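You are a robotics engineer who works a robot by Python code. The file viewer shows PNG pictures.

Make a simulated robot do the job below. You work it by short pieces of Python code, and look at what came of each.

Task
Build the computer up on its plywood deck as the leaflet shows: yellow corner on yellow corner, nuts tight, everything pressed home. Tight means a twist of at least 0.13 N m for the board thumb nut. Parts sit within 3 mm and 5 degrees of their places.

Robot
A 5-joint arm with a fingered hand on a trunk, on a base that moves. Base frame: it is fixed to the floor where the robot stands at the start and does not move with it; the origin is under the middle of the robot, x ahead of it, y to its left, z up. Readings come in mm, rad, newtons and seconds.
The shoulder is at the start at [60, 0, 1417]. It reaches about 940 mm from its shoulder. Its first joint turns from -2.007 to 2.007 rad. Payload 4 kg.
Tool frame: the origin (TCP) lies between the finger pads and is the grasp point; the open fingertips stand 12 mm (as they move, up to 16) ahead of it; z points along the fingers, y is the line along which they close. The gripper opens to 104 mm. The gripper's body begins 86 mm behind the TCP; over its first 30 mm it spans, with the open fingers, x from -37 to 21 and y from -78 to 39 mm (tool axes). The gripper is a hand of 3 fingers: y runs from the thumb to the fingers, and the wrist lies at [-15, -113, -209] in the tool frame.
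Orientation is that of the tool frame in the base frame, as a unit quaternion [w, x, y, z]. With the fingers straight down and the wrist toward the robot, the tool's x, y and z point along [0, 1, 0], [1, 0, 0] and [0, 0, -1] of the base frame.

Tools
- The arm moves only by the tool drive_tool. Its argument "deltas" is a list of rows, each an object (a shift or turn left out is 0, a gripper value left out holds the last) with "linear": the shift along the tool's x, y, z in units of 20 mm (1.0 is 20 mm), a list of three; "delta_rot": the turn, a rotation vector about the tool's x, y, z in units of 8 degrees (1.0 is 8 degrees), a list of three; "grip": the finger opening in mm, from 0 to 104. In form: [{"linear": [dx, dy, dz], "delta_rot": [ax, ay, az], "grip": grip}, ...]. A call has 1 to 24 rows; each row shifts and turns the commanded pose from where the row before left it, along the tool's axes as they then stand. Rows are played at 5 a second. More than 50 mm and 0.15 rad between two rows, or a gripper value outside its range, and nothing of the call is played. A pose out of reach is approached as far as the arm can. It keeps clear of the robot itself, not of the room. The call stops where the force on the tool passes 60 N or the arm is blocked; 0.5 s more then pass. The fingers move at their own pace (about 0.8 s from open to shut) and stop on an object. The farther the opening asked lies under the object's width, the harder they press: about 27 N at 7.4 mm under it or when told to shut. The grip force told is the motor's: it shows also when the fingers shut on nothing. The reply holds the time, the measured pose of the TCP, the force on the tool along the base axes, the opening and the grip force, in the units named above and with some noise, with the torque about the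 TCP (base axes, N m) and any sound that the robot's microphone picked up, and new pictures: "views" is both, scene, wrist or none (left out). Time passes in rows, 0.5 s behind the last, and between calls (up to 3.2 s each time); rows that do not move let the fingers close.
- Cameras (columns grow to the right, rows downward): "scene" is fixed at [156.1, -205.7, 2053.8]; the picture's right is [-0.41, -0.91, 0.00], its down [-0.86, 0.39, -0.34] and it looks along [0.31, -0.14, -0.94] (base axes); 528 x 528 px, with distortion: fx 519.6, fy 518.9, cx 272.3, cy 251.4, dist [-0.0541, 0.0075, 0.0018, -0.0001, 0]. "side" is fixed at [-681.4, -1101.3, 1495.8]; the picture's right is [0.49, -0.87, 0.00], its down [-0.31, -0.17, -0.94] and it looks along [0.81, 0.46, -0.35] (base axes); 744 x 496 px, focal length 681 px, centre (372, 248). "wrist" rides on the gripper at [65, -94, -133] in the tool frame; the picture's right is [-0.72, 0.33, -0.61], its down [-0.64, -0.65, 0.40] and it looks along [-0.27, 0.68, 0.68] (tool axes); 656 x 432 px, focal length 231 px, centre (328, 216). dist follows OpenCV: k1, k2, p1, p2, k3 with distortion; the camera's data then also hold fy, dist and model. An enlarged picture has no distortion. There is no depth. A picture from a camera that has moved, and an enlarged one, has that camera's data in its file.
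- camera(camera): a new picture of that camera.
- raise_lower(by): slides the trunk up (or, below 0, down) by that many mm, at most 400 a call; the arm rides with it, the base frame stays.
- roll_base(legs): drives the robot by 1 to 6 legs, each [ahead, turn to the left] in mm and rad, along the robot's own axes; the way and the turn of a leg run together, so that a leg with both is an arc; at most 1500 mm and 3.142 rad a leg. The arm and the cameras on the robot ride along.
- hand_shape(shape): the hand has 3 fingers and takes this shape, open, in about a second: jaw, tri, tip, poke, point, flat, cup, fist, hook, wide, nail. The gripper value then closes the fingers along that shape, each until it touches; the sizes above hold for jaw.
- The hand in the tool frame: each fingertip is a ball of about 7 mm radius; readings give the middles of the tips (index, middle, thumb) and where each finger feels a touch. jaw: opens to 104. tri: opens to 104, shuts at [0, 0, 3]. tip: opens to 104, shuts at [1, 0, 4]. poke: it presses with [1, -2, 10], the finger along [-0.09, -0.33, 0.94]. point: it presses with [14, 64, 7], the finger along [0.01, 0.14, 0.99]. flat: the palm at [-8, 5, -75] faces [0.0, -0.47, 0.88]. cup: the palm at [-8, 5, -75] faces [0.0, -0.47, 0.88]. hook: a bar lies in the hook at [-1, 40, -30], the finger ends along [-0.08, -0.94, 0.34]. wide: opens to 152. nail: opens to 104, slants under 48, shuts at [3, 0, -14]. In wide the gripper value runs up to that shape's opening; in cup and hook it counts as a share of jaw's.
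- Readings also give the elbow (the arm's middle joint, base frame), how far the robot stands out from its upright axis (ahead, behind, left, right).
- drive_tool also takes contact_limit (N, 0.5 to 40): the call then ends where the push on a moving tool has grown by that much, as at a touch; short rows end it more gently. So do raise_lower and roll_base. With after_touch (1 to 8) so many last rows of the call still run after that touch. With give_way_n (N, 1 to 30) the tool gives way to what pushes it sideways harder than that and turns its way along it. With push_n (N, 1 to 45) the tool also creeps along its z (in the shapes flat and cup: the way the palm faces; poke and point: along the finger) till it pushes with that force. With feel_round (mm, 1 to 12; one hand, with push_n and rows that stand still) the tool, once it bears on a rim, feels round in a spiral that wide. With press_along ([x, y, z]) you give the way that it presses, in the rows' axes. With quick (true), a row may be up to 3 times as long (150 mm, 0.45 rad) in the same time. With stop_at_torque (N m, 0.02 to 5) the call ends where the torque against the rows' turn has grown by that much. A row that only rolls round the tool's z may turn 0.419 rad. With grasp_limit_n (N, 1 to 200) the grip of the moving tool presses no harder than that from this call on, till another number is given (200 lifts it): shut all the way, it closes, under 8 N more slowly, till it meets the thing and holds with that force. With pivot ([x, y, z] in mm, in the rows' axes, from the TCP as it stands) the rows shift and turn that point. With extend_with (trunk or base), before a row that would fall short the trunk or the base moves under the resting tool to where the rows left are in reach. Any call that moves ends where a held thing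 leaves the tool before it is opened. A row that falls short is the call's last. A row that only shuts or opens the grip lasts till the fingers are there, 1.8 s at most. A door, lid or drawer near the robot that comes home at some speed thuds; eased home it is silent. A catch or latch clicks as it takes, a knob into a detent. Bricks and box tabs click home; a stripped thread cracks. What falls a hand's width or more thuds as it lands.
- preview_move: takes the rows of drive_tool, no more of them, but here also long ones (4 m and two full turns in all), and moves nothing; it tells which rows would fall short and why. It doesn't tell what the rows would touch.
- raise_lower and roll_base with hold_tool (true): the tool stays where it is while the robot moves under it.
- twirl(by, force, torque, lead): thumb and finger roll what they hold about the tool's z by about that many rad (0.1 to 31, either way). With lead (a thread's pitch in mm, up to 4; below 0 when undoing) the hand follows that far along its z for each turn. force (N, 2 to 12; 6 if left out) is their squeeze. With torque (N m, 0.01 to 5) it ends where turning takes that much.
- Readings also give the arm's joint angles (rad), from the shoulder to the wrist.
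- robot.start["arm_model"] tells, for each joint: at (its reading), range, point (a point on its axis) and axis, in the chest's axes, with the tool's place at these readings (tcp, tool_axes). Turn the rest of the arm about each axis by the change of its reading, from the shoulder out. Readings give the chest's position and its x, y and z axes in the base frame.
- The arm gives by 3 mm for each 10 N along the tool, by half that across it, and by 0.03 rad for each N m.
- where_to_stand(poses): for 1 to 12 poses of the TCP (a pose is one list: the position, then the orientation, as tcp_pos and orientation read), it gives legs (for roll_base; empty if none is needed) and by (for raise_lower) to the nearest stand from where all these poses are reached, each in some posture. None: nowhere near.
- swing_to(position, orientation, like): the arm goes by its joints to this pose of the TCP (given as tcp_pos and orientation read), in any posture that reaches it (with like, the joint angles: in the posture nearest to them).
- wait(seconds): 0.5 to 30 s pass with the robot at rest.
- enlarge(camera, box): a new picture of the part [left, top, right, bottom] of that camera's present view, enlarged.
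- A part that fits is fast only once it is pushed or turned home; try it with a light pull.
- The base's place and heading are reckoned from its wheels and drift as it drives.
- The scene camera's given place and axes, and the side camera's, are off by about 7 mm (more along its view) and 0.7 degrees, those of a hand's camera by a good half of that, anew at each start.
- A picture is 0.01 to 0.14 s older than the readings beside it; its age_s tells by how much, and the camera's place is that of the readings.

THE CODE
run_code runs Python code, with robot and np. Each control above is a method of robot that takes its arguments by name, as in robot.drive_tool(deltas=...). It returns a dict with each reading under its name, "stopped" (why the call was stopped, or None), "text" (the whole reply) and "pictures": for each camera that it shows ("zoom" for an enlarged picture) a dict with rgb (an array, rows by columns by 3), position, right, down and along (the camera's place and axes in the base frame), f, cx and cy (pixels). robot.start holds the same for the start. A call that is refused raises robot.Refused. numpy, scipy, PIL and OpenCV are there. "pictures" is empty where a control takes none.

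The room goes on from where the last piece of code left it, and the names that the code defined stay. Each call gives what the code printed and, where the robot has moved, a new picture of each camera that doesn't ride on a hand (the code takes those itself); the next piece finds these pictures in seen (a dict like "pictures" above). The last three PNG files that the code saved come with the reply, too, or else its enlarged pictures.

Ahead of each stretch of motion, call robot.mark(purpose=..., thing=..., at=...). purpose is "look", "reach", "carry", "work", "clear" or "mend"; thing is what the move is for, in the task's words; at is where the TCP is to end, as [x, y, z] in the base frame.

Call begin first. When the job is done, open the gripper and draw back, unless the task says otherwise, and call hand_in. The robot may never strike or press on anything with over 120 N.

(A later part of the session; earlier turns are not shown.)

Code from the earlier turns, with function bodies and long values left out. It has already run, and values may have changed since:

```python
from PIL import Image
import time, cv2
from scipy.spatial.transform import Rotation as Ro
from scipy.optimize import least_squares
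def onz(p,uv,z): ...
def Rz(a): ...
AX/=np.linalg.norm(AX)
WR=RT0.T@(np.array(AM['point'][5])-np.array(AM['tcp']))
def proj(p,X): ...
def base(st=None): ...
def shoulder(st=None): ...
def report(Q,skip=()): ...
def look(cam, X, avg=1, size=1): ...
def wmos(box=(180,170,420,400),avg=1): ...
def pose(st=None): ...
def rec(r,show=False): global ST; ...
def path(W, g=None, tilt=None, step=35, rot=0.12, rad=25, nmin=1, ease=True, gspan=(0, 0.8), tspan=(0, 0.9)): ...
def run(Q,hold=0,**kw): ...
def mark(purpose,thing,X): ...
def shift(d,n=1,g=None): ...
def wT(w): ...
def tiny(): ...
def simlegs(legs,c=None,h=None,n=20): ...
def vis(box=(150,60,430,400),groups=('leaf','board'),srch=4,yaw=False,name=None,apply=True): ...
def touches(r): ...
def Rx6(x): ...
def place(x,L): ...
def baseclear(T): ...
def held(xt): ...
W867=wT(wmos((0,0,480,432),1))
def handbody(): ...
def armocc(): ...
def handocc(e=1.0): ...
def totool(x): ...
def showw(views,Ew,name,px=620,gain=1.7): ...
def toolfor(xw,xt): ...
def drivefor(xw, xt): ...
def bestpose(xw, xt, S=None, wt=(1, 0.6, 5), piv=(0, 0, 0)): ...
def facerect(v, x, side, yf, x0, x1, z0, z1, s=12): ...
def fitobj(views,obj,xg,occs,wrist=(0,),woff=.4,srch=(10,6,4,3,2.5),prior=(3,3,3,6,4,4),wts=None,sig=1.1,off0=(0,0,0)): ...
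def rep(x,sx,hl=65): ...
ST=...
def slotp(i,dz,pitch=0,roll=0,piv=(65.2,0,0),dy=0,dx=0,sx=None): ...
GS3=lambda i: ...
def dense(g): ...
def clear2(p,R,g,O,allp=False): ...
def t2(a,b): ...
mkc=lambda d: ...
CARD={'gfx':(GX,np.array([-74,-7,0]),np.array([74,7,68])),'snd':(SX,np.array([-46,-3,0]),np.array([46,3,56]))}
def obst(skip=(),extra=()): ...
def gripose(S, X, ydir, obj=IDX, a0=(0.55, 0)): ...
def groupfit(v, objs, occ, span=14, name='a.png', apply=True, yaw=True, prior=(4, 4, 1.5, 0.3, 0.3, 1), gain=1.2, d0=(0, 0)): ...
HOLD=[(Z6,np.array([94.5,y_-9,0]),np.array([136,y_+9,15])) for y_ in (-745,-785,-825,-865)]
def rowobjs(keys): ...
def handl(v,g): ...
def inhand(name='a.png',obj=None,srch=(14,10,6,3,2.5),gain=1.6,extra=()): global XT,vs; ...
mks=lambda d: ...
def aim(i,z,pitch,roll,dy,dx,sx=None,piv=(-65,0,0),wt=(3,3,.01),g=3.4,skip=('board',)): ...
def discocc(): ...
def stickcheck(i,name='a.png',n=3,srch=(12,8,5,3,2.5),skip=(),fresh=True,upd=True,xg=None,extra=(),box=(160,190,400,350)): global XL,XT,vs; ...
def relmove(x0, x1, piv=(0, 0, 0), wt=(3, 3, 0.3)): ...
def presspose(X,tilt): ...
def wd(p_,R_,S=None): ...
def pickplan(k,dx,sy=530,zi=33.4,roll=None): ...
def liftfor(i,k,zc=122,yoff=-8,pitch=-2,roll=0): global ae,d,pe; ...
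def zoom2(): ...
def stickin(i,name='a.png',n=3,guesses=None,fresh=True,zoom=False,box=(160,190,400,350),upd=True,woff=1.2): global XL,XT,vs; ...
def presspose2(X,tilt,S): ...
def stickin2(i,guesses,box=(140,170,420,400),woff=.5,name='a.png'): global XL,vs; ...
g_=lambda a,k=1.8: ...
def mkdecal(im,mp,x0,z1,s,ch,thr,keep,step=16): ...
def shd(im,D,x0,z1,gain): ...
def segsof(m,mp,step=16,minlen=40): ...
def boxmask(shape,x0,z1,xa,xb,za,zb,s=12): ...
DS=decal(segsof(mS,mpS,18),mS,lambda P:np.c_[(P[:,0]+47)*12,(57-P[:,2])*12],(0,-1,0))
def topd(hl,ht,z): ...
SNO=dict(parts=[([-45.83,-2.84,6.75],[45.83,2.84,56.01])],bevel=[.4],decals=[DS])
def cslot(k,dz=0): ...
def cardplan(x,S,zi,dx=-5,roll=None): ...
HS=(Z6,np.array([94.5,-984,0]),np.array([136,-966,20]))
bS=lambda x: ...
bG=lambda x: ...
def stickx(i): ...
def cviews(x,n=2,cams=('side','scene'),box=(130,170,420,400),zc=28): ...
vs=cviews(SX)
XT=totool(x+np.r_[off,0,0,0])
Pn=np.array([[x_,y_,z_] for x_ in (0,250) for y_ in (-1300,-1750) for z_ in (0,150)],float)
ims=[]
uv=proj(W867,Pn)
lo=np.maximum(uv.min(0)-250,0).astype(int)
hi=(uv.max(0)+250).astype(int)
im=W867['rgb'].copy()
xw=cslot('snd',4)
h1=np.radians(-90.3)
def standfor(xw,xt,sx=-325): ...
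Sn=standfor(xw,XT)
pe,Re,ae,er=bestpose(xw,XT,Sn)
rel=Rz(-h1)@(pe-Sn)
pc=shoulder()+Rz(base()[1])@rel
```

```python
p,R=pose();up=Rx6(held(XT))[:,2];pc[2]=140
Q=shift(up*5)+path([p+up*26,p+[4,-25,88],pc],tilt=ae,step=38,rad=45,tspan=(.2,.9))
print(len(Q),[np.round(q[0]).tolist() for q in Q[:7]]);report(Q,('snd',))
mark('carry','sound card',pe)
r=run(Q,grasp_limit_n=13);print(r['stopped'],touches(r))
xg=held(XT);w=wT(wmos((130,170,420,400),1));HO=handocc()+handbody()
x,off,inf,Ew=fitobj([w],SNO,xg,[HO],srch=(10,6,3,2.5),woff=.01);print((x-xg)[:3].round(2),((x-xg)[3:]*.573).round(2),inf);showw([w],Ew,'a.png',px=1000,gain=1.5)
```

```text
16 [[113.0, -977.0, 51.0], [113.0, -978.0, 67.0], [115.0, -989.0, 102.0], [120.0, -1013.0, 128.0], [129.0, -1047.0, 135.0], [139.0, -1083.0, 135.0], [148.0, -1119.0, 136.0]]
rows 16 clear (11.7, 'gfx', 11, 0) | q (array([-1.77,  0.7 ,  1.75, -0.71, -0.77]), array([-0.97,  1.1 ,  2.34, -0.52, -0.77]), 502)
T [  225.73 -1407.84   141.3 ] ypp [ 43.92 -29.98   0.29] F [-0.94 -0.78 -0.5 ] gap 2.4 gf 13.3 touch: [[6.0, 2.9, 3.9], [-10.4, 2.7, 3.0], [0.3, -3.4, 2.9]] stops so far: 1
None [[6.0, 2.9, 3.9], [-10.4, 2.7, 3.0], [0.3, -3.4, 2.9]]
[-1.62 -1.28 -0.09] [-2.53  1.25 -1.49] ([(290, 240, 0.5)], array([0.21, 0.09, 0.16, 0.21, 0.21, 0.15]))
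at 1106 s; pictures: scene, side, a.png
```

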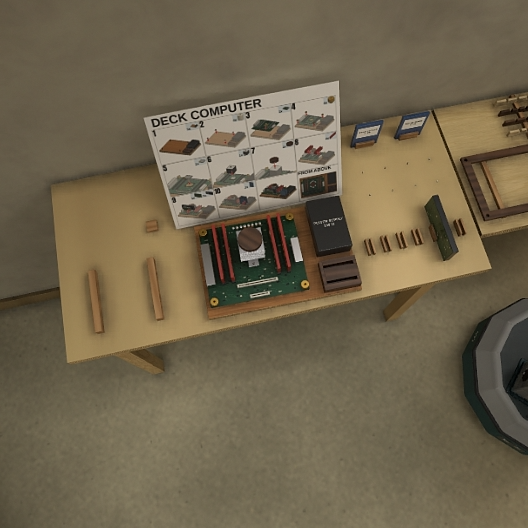

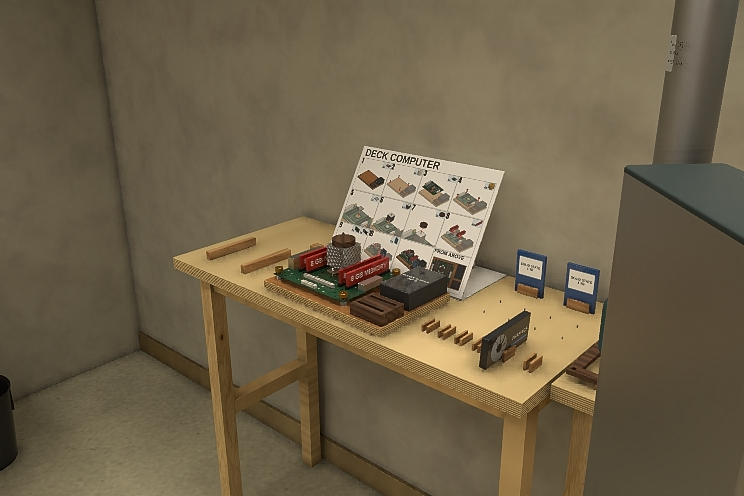

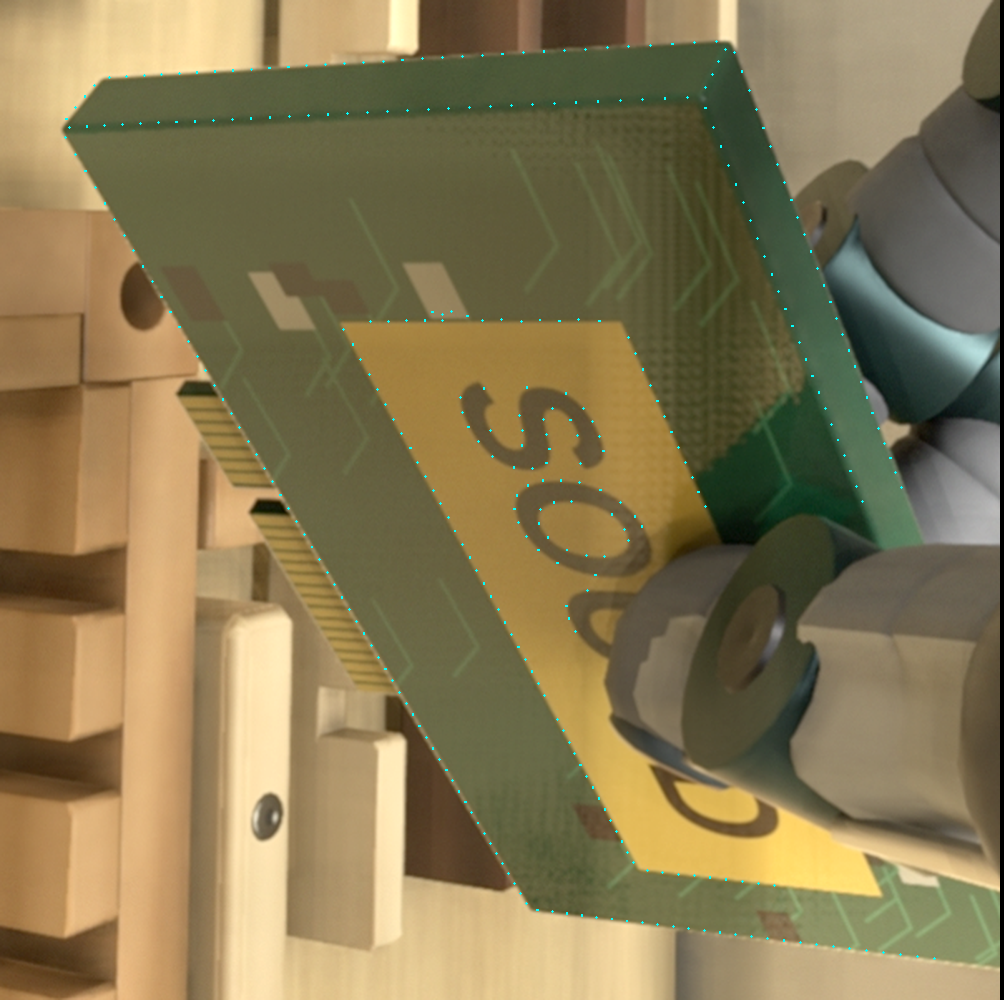

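```python
XT=totool(x);print(XT[0],np.degrees(Ro.from_matrix(XT[1]).as_euler('xyz')))
def grid(im,x0,z1,s,step=5):
    im=im.copy()
    for x_ in np.arange(np.ceil(x0/step)*step,x0+im.shape[1]/s,step): u=int((x_-x0)*s);cv2.line(im,(u,0),(u,im.shape[0]),(255,0,255),1);cv2.putText(im,'%g'%x_,(u+2,14),0,.5,(255,255,255),1)
    for z_ in np.arange(np.ceil((z1-im.shape[0]/s)/step)*step,z1,step): v_=int((z1-z_)*s);cv2.line(im,(0,v_),(im.shape[1],v_),(255,0,255),1);cv2.putText(im,'%g'%z_,(2,v_-2),0,.5,(255,255,255),1)
    return im
im,_=facerect(w,x,0,-.7,-24,24,-4,10,s=30);Image.fromarray(grid(im,-24,10,30)).save('a.png')
```

```text
[22.69 -2.17 40.2 ] [ 176.36  -30.35 -177.67]
at 1106 s; pictures: a.png
```

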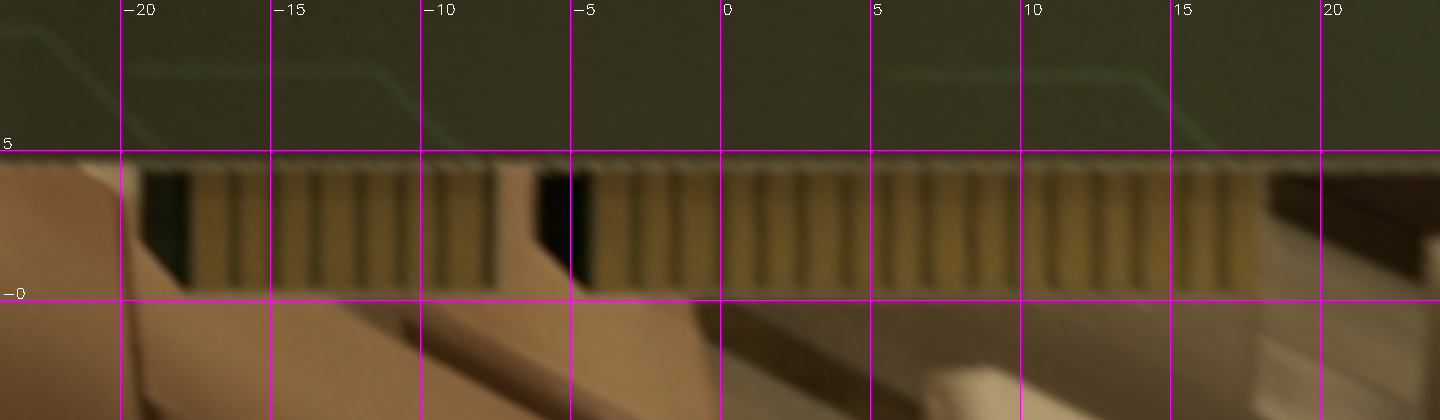

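```python
SNO=dict(parts=[([-45.83,-2.84,6.75],[45.83,2.84,56.01]),([-17.85,-.78,.1],[-7.65,.78,6.75]),([-4.55,-.78,.1],[17.85,.78,6.75])],bevel=[.4,0,0],decals=[DS])
CARD.pop('snd');HOLD.append(HS)
Sn=standfor(cslot('snd',4),XT);pe,Re,ae,er=bestpose(cslot('snd',4),XT,Sn);print(Sn,pe,np.degrees(ae))
c0,h0=base();dh=np.radians(-90)-h0;goal=Sn[:2]+[0,60-50]
sol=least_squares(lambda x:simlegs([[x[1],dh],[x[0],0]])[-1,:2]-goal,[-1100,-120]).x
LG=[[round(float(sol[1]),1),round(float(dh),4)],[round(float(sol[0]),1),0]];print(LG,baseclear(simlegs(LG)),held(XT))
mark('carry','sound card',pe)
r=rec(robot.roll_base(legs=LG));print(r['stopped'],base(),shoulder())
if not r['stopped']:
    q=vis((100,0,560,432),srch=18,yaw=True);q=vis((100,0,560,432),srch=4,yaw=True,name='a.png');print(base(),shoulder(),pose()[0])
```

```text
[-325.   -207.34  441.5 ] [  49.77 -458.87   92.8 ] [-30.46  -2.46]
[[-122.0, -0.7792], [-1125.3, 0]] {'legL': 81, 'legR': 57, 'bin': 587, 'wall': 415} [  224.3  -1409.82    95.16    -4.25     2.65   -83.9 ]
T [  67.5  -542.45  140.71] ypp [ -1.51 -30.14   0.26] F [-0.29 -0.12 -0.9 ] gap 1.7 gf 13.0 touch: [[5.9, 2.8, 4.4], [-10.8, 3.2, 2.8], [-0.7, -2.8, 3.6]] stops so far: 1
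None (array([-306.55, -199.07,  440.84]), np.float64(-1.5856002246087049)) [-307.62 -259.31  440.84]
n 151 inl 150 med px 0.45 sd [0.07 0.12 0.2 ] [0.02 0.03 0.02]
moved [ -7.9  -11.87   1.26] [ 0.15  0.16 -0.4 ] S [-313.55 -268.59  442.1 ]
n 151 inl 150 med px 0.45 sd [0.07 0.12 0.2 ] [0.02 0.03 0.02]
moved [ 0.  0. -0.] [ 0.15  0.15 -0.  ] S [-313.55 -268.58  442.09]
(array([-312.07, -208.35,  442.09]), np.float64(-1.5925312120336172)) [-313.55 -268.58  442.09] [  59.6  -554.31  141.96]
at 1114 s; pictures: scene, side, a.png
```

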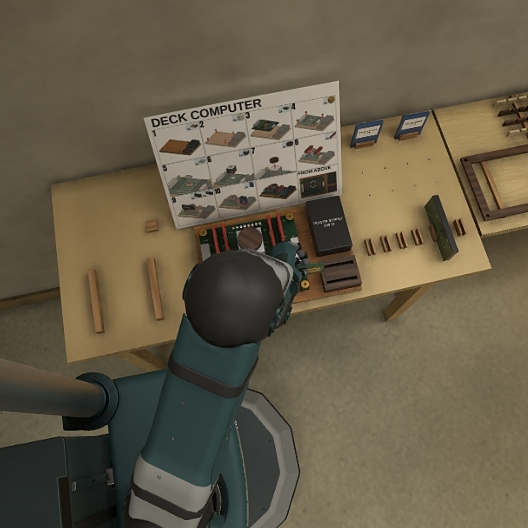

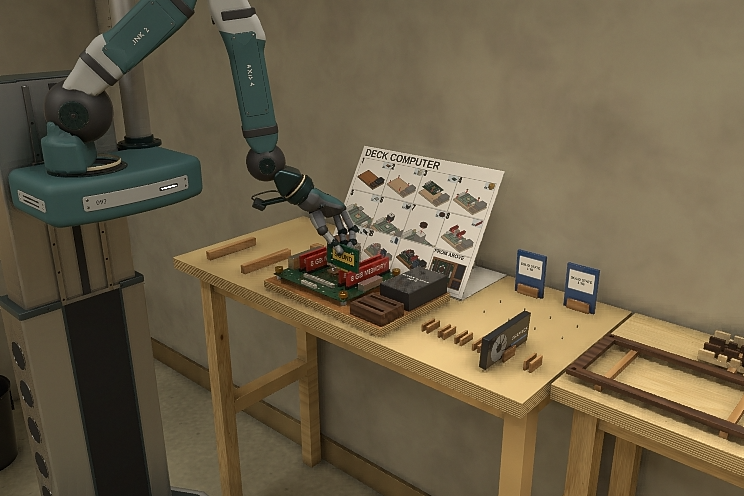

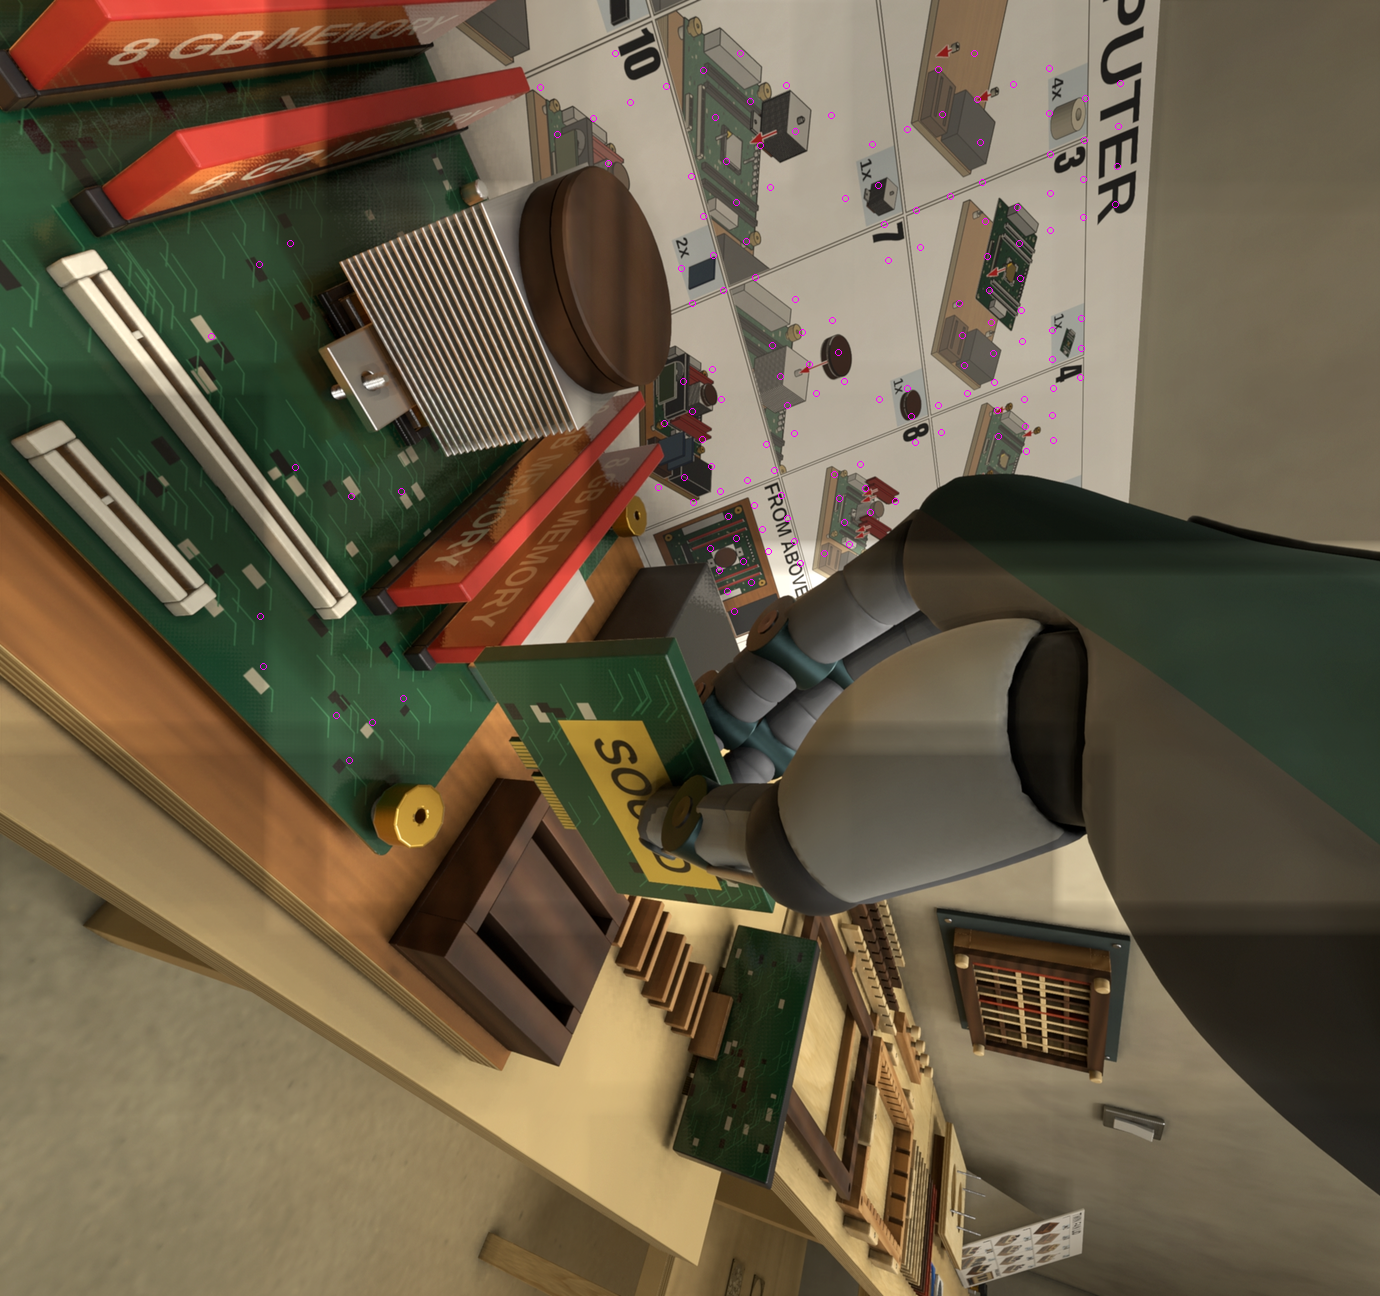

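```python
W1114=wT(q) if 'rgb' in q else None
def cardin(obj,name='a.png',srch=(14,10,6,3,2.5),gain=1.5,extra=(),box=(130,170,420,400),woff=1.,cams=('side','scene')):
    global vs,XT
    xg=held(XT);vs=cviews(xg,cams=cams,box=box);HO=handocc()+handbody()+list(extra)
    x,off,inf,Ew=fitobj(vs,obj,xg,[HO]+[HO+armocc()]*len(cams),srch=srch,woff=woff);print(x[:3],x[3:]*.573,'off',off,inf)
    xx=x+np.r_[off,0,0,0];print('slip',(xx-xg)[:3].round(2),((xx-xg)[3:]*.573).round(2))
    if name: showw(vs,Ew,name,px=660,gain=gain)
    XT=totool(xx);print(XT[0],np.degrees(Ro.from_matrix(XT[1]).as_euler('xyz')));return x,off,Ew
x,off,Ew=cardin(SNO)
sx=cslot('snd');sl=cslot('gfx')
def toprect(v,x,z,x0,x1,y0,y1,s):
    U,V=np.meshgrid(np.arange(int((x1-x0)*s))/s,np.arange(int((y1-y0)*s))/s);P=np.stack([x0+U,y1-V,np.full_like(U,z)],-1)
    uv=proj(v,place(x,P.reshape(-1,3))).reshape(*U.shape,2).astype(np.float32);return cv2.remap(v['rgb'],uv[...,0],uv[...,1],cv2.INTER_CUBIC)
ws=wT(wmos((100,60,260,220),3));sv=look('side',sx[:3]+[15,0,0],4)
Image.fromarray(np.vstack([grid(toprect(v,sx,0,-26,26,-7,7,30),-26,7,30) for v in (ws,sv)]+[grid(toprect(ws,sl,0,-52,52,-7,7,15),-52,7,15)])).save('b.png')
```

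```text
[  57.68 -555.33   94.99] [ -1.63   2.02 -93.09] off [-0.2  -0.07  0.59] ([(354, 283, 0.49), (429, 380, 0.48), (217, 181, 0.49)], array([0.09, 0.09, 0.08, 0.13, 0.17, 0.11]))
slip [ 0.27 -0.6  -0.24] [ 0.28 -0.38  0.81]
[22.29 -1.88 40.7 ] [ 177.26  -30.33 -178.62]
at 1114 s; pictures: a.png, b.png
```

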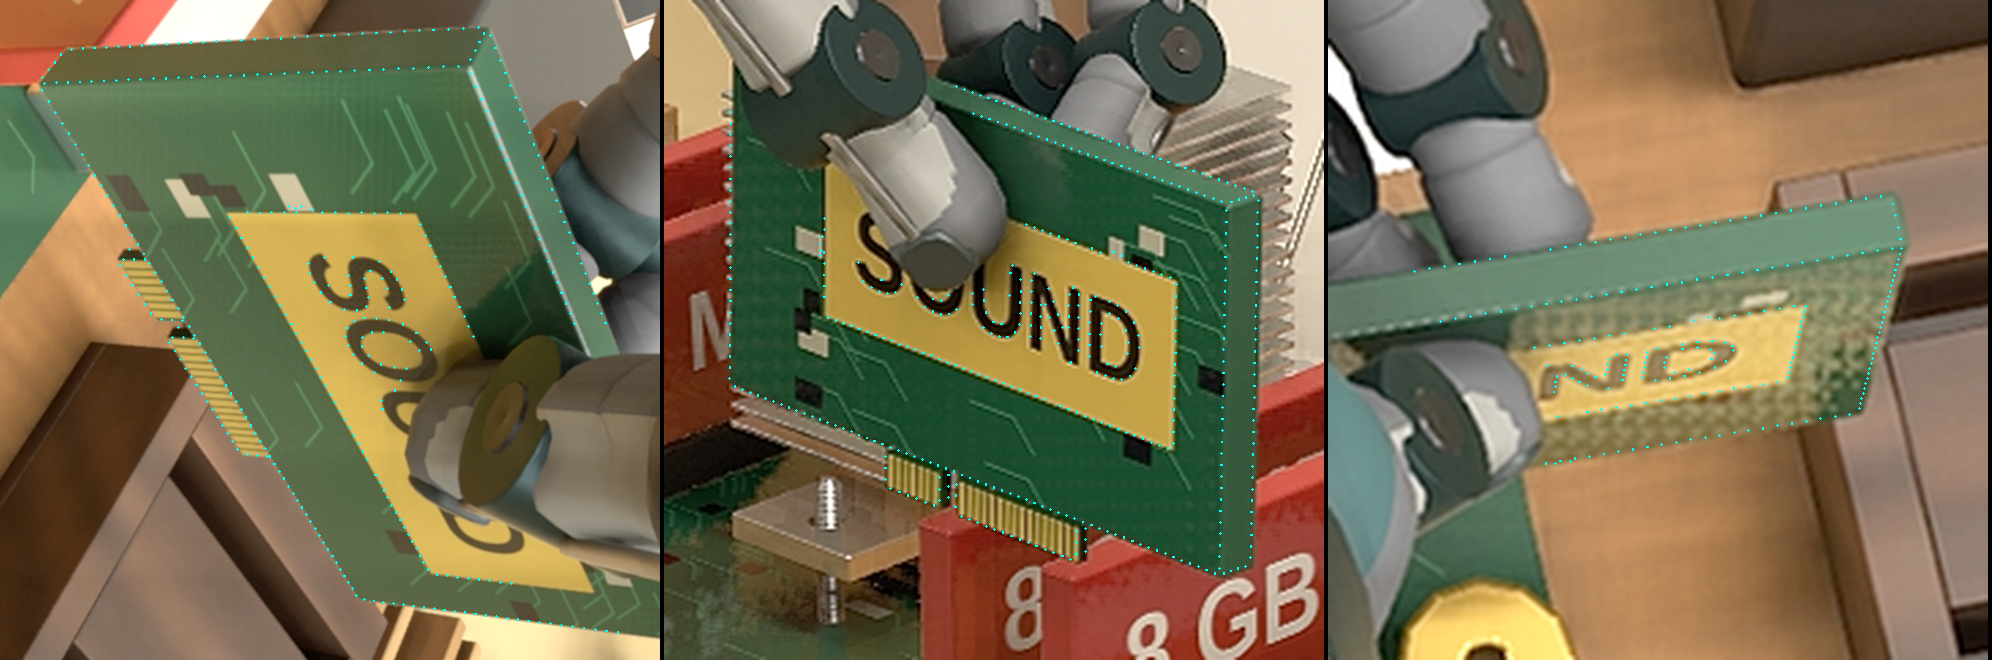

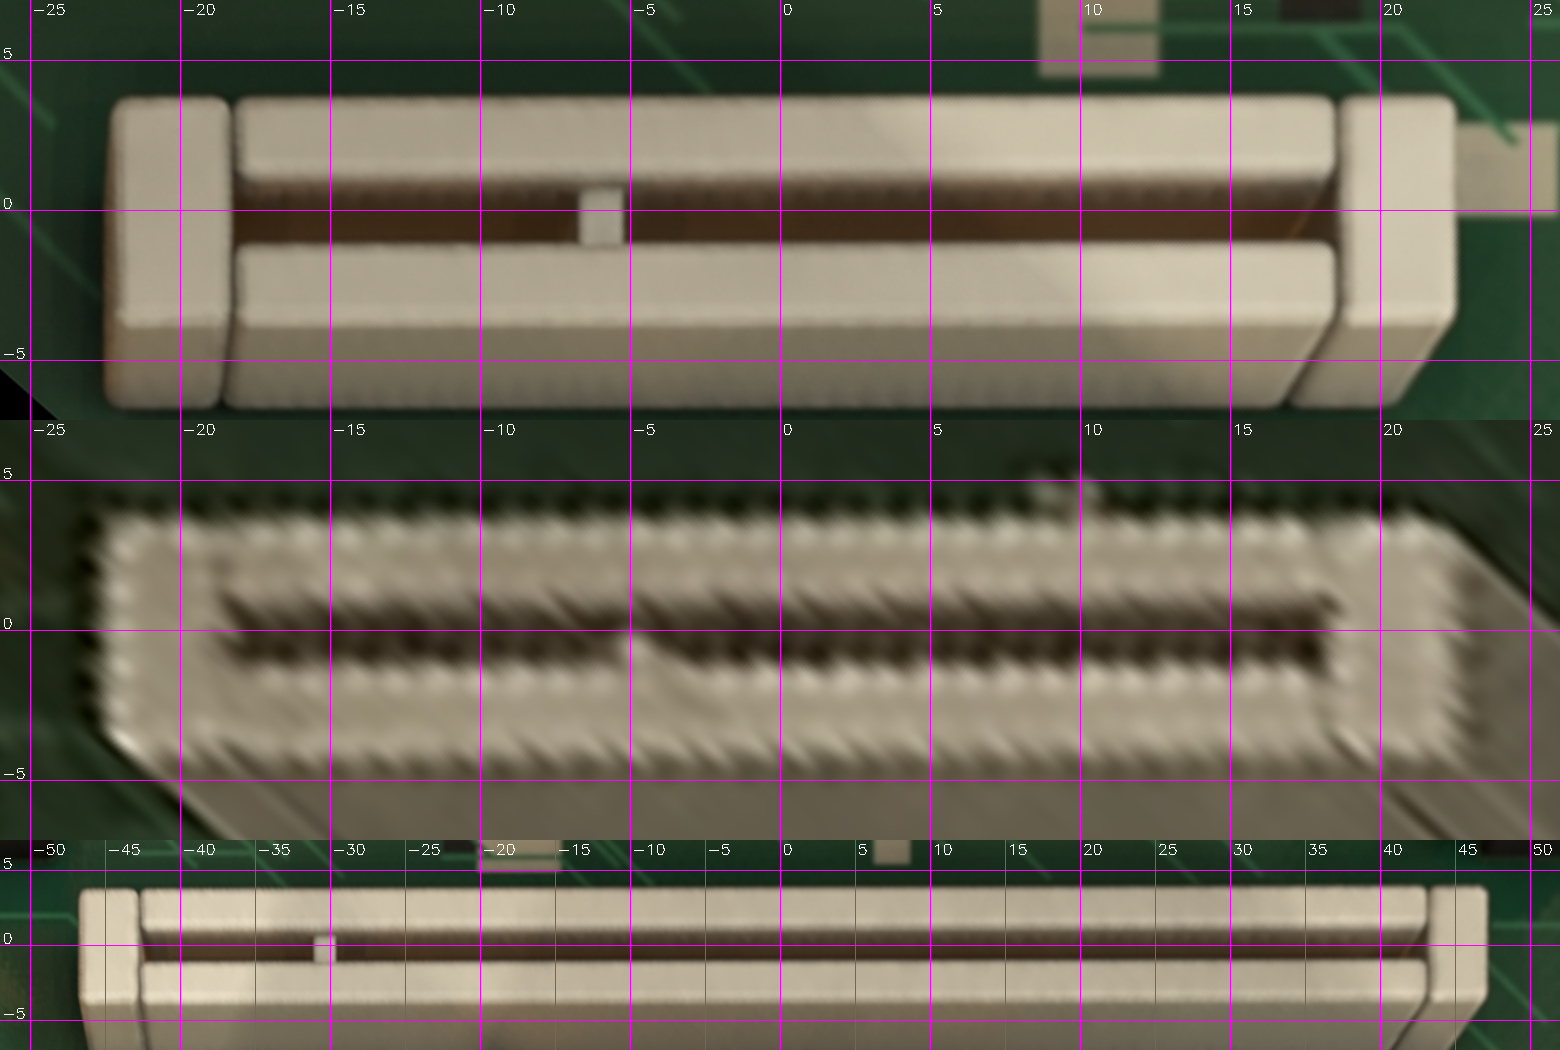

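```python
def slotparts(hl,y): return [([-hl-4,y-3.85,-7],[-hl,y+3.85,0]),([hl,y-3.85,-7],[hl+4,y+3.85,0]),([-hl,y-3.85,-7],[hl,y-1.05,0]),([-hl,y+1.05,-7],[hl,y+3.85,0])]
SLS=dict(parts=slotparts(18.4,0)+slotparts(42.9,29),bevel=[.3]*8,decals=[]);SLL=dict(parts=slotparts(18.4,-29)+slotparts(42.9,0),bevel=[.3]*8,decals=[])
PC=(-17.85,0,0);sx=cslot('snd')
xw=slotp(0,4,-2.5,0,piv=PC,dy=0,dx=.3,sx=sx);d,Sn=drivefor(xw,XT);pe,Re,ae,er=bestpose(xw,XT,Sn,piv=PC);print(d,Sn,pe,np.degrees(ae),er,baseclear(simlegs([[d,0]])))
mark('carry','sound card',pe)
r=rec(robot.roll_base(legs=[[round(float(d),1),0]]));print(r['stopped'])
q=vis((100,0,400,330),srch=8,yaw=True);q=vis((100,0,400,330),srch=4,yaw=True)
x,off,Ew=cardin(SNO);print(drivefor(xw,XT),bestpose(xw,XT,wt=(1,3,.5),piv=PC)[2:])
```

```text
-83.56744712325774 [-311.73 -185.04  442.09] [  49.86 -456.6    93.7 ] [-32.88  -1.99] [ 0. -0.  0.] {'legL': 47, 'legR': 533, 'bin': 514, 'wall': 430}
T [  62.03 -469.62  143.06] ypp [ -1.94 -30.14   0.26] F [-0.55  0.66 -0.1 ] gap 1.7 gf 13.1 touch: [[6.0, 2.9, 3.8], [-11.2, 3.0, 3.4], [0.0, -3.2, 3.0]] stops so far: 1
None
n 103 inl 103 med px 0.49 sd [0.08 0.13 0.21] [0.03 0.03 0.02]
moved [-0.69 -2.2  -1.21] [ 0.19  0.15 -0.01] S [-312.68 -187.35  441.98]
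n 103 inl 103 med px 0.5 sd [0.08 0.13 0.22] [0.03 0.03 0.02]
moved [-0.02  0.01  0.06] [ 0.19  0.16 -0.  ] S [-312.69 -187.33  442.04]
[  59.14 -472.9    95.06] [ -1.69   2.12 -93.08] off [0.   0.02 0.47] ([(358, 258, 0.54), (430, 392, 0.34), (239, 183, 0.53)], array([0.09, 0.1 , 0.08, 0.14, 0.16, 0.12]))
slip [-0.05  0.01  0.  ] [-0.06  0.1   0.05]
[22.3  -1.93 40.69] [ 177.18  -30.35 -178.68]
(np.float64(-2.9864083183369434), array([-312.62, -184.34,  442.04])) (array([-0.57, -0.04]), array([0.05, 0.01, 0.29]))
at 1115 s; pictures: scene, side, a.png
```

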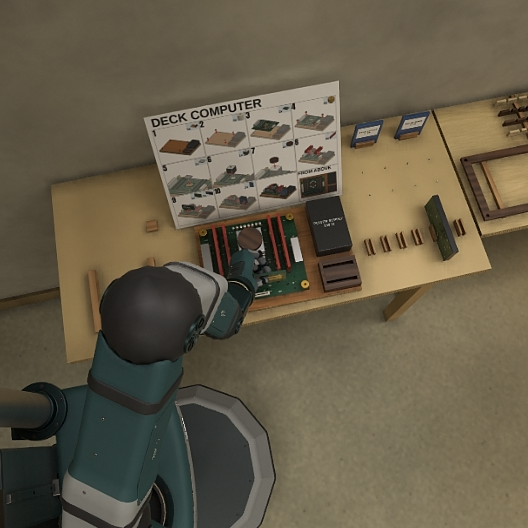

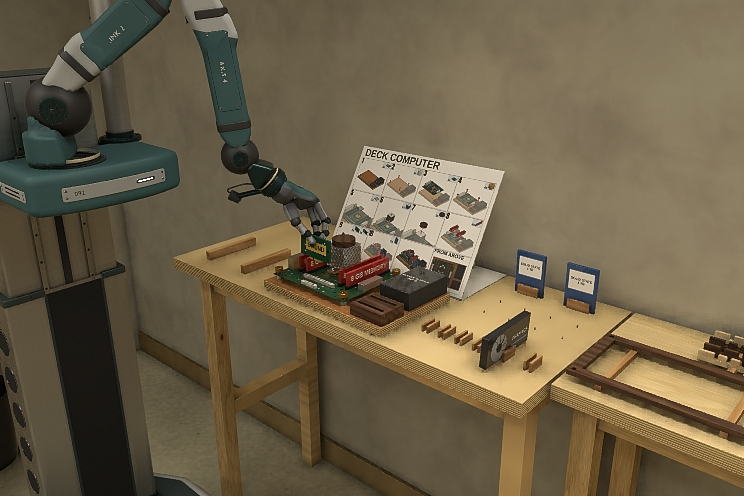

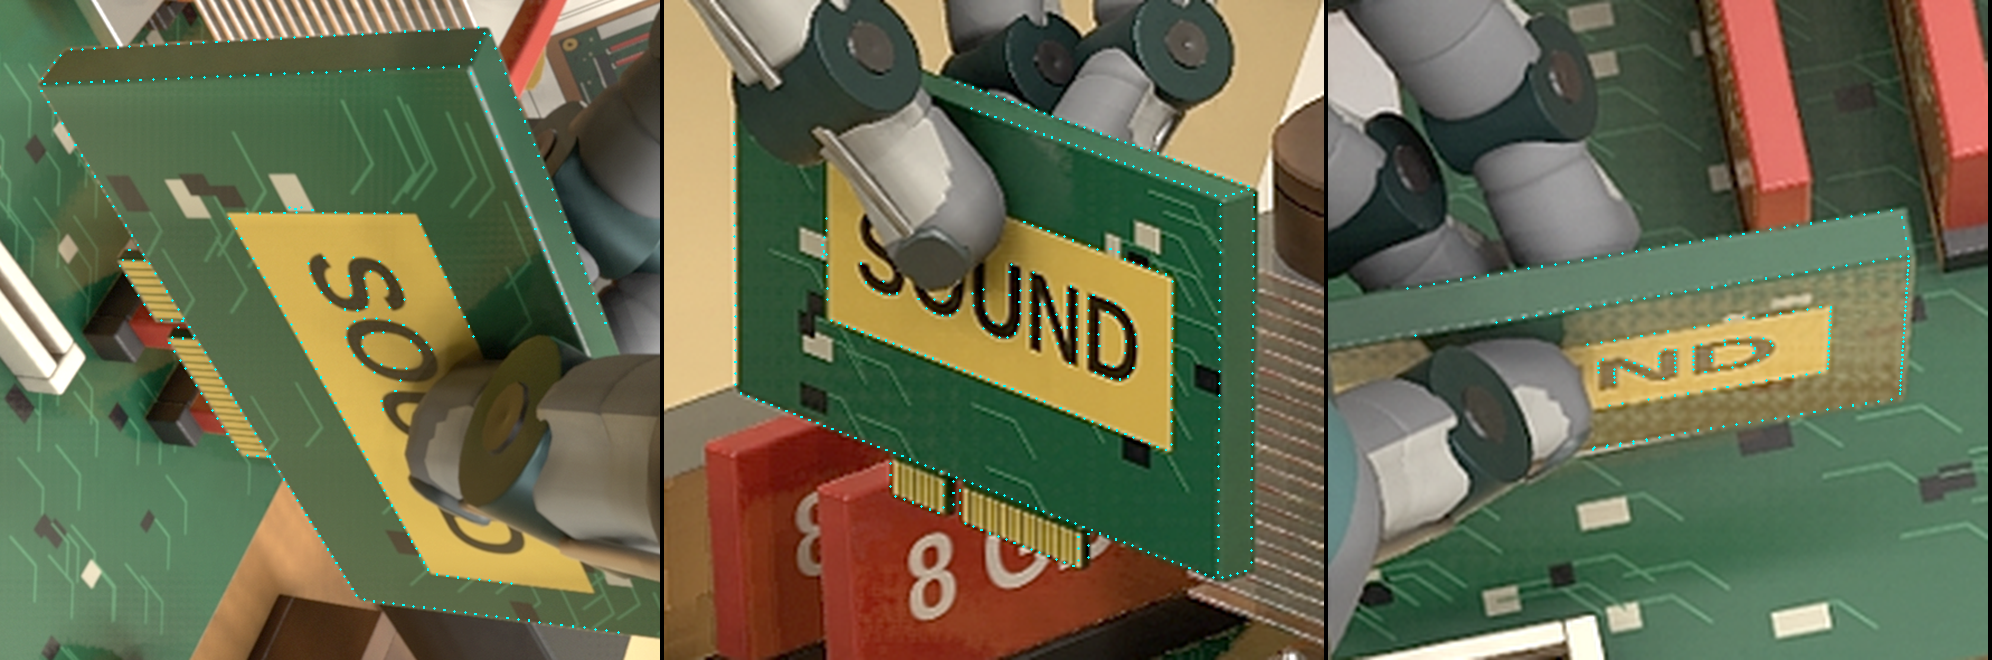

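```python
def caim(sx,z,pitch,roll,dy,dx,piv,g,wt=(3,3,.01),extra={}):
    xw=slotp(0,z,pitch,roll,piv=piv,dy=dy,dx=dx,sx=sx);pe,Re,ae,er=bestpose(xw,XT,wt=wt,piv=piv);O=obst(('board',));O.update(extra)
    print('tool',pe,np.degrees(ae),'left',er,clear2(pe-[0,0,z+3],Re,g,O,True));return pe,Re,ae
def boxof(obj,x): return (x,np.array(obj['parts'][0][0]),np.array(obj['parts'][0][1]))
def cardrel(obj,SL,sx0,hl,name='a.png',srch=(6,4,3,2.5),extra=(),gain=1.4,zoom=None,cams=('side','scene'),box=(110,130,420,400)):
    # card and slot measured in the same pictures; the card's place is given in the slot's frame as the hand camera sees both
    global vs,XT,sxw,xcw
    xg=held(XT);vs=cviews(xg,cams=cams,box=box,zc=14);HO=handocc()+handbody()+list(extra);oc=[HO]+[HO+armocc()]*len(cams)
    sb=[(sx0,np.array([-hl-4.5,-3.85,-7]),np.array([hl+4.5,3.85,0]))]
    x,off,inf,Ew=fitobj(vs,obj,xg,[o+sb for o in oc],srch=srch,woff=1.)
    cb=[(x,np.array(a)-.3,np.array(b)+.3) for a,b in obj['parts']]
    s_,offs,infs,Es=fitobj(vs,SL,sx0,[o+cb for o in oc],srch=(5,3,2.5),woff=1.,prior=(1,1,.3,.2,.2,.5))
    print('card',inf[0],'off',off.round(2),'slot',(s_-sx0).round(2),infs[0],'off',offs.round(2))
    print('fixed',*rep(x,s_,hl));xcw=x+np.r_[off,0,0,0];sxw=s_+np.r_[offs,0,0,0];print('wrist',*rep(xcw,sxw,hl))
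    print('slip',(xcw-xg)[:3].round(2),((xcw-xg)[3:]*.573).round(2));XT=totool(xcw)
    if name:
        cor=place(x,np.array([[a,b,c] for a in (-hl-8,hl+8) for b in (-5,5) for c in (-9,9)]));out=[]
        for v,e1,e2 in list(zip(vs,Ew,Es))[:2]:
            uv=proj(v,cor);c_=(uv.min(0)+uv.max(0))/2;hw=(uv.max(0)-uv.min(0)).max()/2;k=900/(2*hw)
            M=np.array([[k,0,450-k*c_[0]],[0,k,450-k*c_[1]]]);im=cv2.warpAffine(np.clip(v['rgb']*gain,0,255).astype(np.uint8),M,(900,900),flags=cv2.INTER_CUBIC)
            for E,col in ((e1,(0,255,255)),(e2,(255,0,255))):
                for P in E:
                    for u in proj(v,P)@M[:,:2].T+M[:,2]: cv2.circle(im,(int(round(u[0])),int(round(u[1]))),1,col,-1)
            out.append(im)
        Image.fromarray(np.hstack(out)).save(name)
    return x,s_
pe,Re,ae=caim(sx,3,-2.5,0,-1.,.9,PC,3.4)
r=run(path([pe+[0,0,14],pe],tilt=ae,step=16,rad=12),hold=1,contact_limit=3,grasp_limit_n=13);print(r['stopped'])
x,s_=cardrel(SNO,SLS,sx,17.85)
```

```text
tool [  48.87 -457.17   92.7 ] [-32.9   -2.09] left [0.   0.   0.19] [('disc', (35.6, 11)), ('s2', (36.6, 32)), ('hs', (37.0, 11))]
T [  48.74 -456.92   90.32] ypp [ -0.54 -32.58  -1.97] F [-0.49 -0.14 -0.4 ] gap 2.6 gf 12.3 touch: [[5.3, 3.3, 3.5], [-10.6, 3.3, 3.3], [-0.1, -3.2, 2.7]] stops so far: 1
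None
card [(336, 293, 0.55), (251, 118, 1.22), (234, 200, 0.32)] off [-1.01 -0.45  1.51] slot [ 0.01  0.29  0.05 -0.04 -0.03 -0.04] [(124, 80, 0.63), (229, 200, 0.11), (165, 153, 0.3)] off [-0.18 -0.11  0.14]
fixed centre [ 0.08  0.28 -0.06] front [-17.76   0.48  -0.64] rear [17.92  0.07  0.51] rot [ 0.31 -1.85 -0.66]
wrist centre [ 0.44 -0.54  1.3 ] front [-17.4   -0.33   0.72] rear [18.28 -0.75  1.88] rot [ 0.31 -1.85 -0.66]
slip [0.49 0.09 0.11] [ 0.59 -0.13 -0.5 ]
at 1118 s; pictures: scene, side, a.png
```

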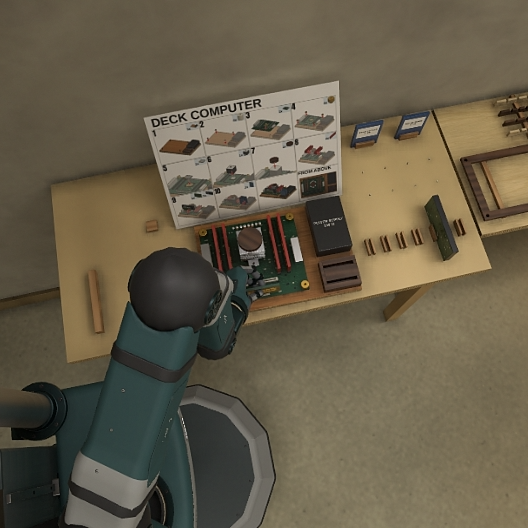

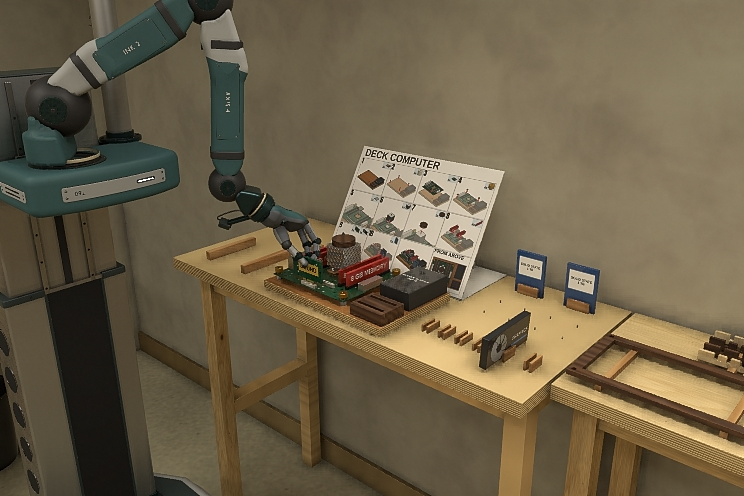

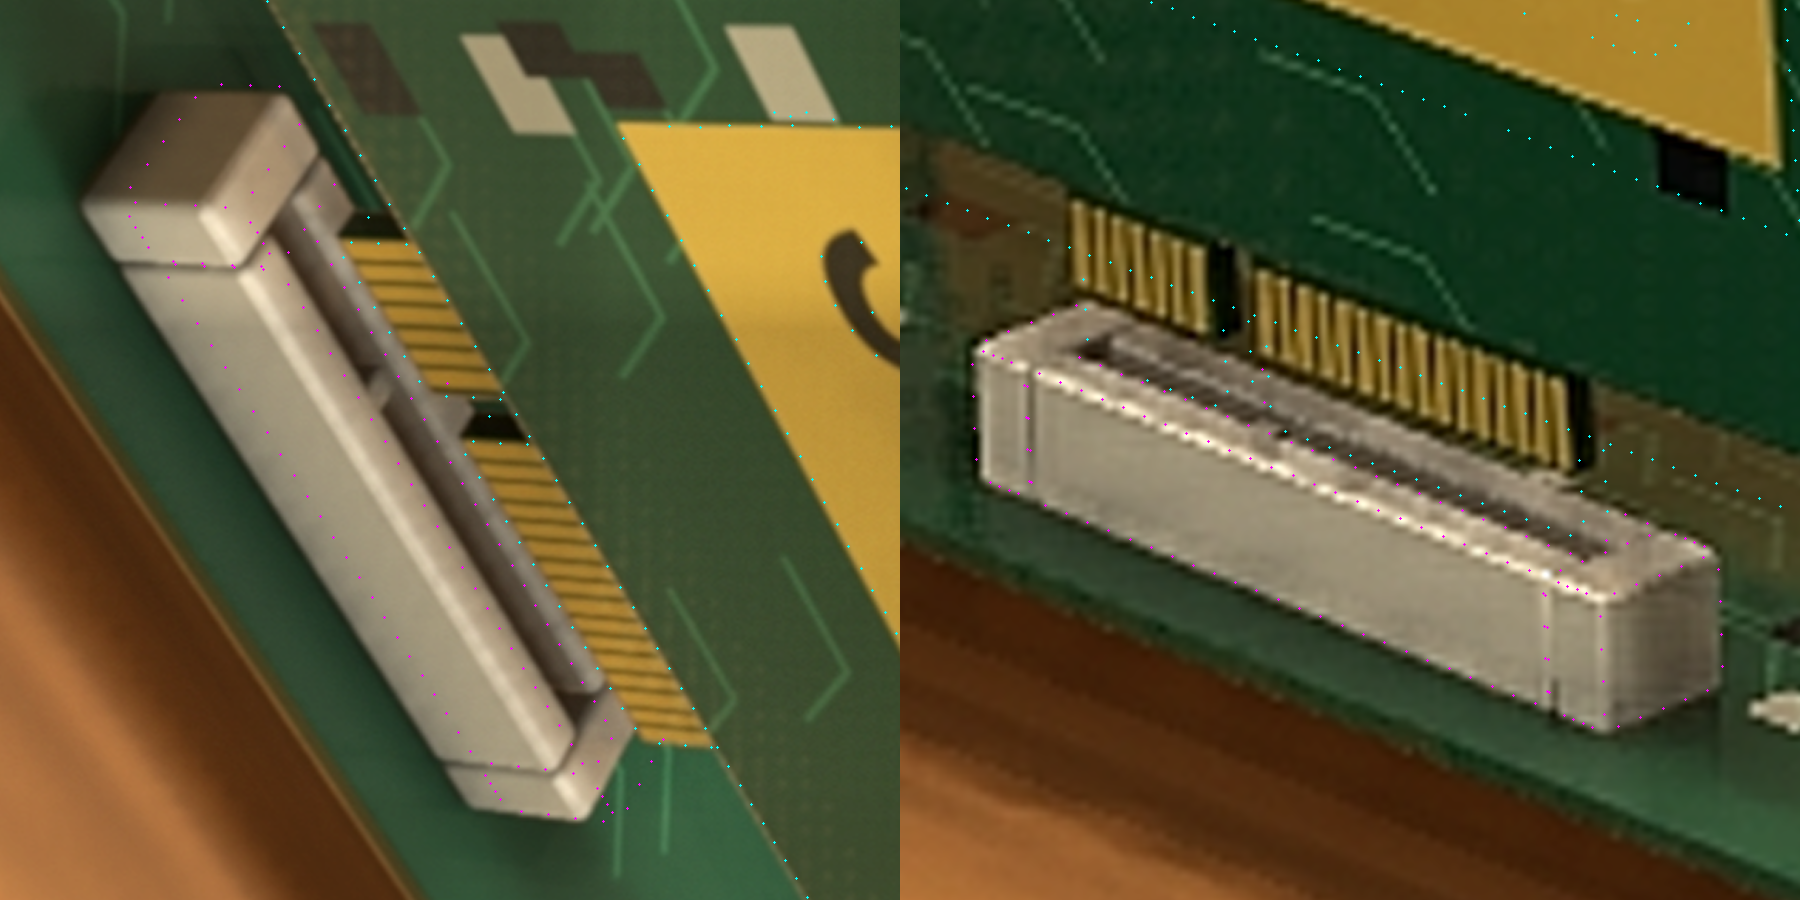

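```python
print(shoulder(),ST['tcp_pos'],ST['joint angles'])
q=vis((100,0,400,330),srch=16,yaw=False);q=vis((100,0,400,330),srch=4,yaw=False)
x,s_=cardrel(SNO,SLS,sx,17.85,srch=(12,8,4,2.5))
```

```text
[-311.51 -186.85  439.94] [446.5, -272.0, 953.1] [-0.981, 0.881, 0.0, 2.337, 0.0, -0.937, -0.789]
n 60 inl 60 med px 0.4 sd [0.09 0.21 0.28] [0.03 0.04 0.03]
moved [0.03 0.15 2.66] [0.21 0.16 0.  ] S [-311.49 -186.7   442.6 ]
n 60 inl 60 med px 0.4 sd [0.09 0.21 0.28] [0.03 0.04 0.03]
moved [-0.  0.  0.] [0.21 0.16 0.  ] S [-311.49 -186.69  442.6 ]
card [(351, 279, 0.53), (415, 343, 0.35), (242, 219, 0.33)] off [-0.04 -0.19  0.45] slot [-0.12  0.18  0.12  0.06 -0.06 -0.05] [(257, 225, 0.5), (259, 223, 0.11), (170, 157, 0.32)] off [-0.14  0.06  0.35]
fixed centre [ 0.03 -0.5   3.6 ] front [-17.81  -0.27   3.05] rear [17.87 -0.72  4.16] rot [ 0.4  -1.78 -0.71]
wrist centre [ 0.27 -0.4   3.71] front [-17.57  -0.17   3.15] rear [18.11 -0.62  4.26] rot [ 0.4  -1.78 -0.71]
slip [0.04 0.07 0.02] [ 0.18 -0.03 -0.06]
at 1118 s; pictures: a.png
```

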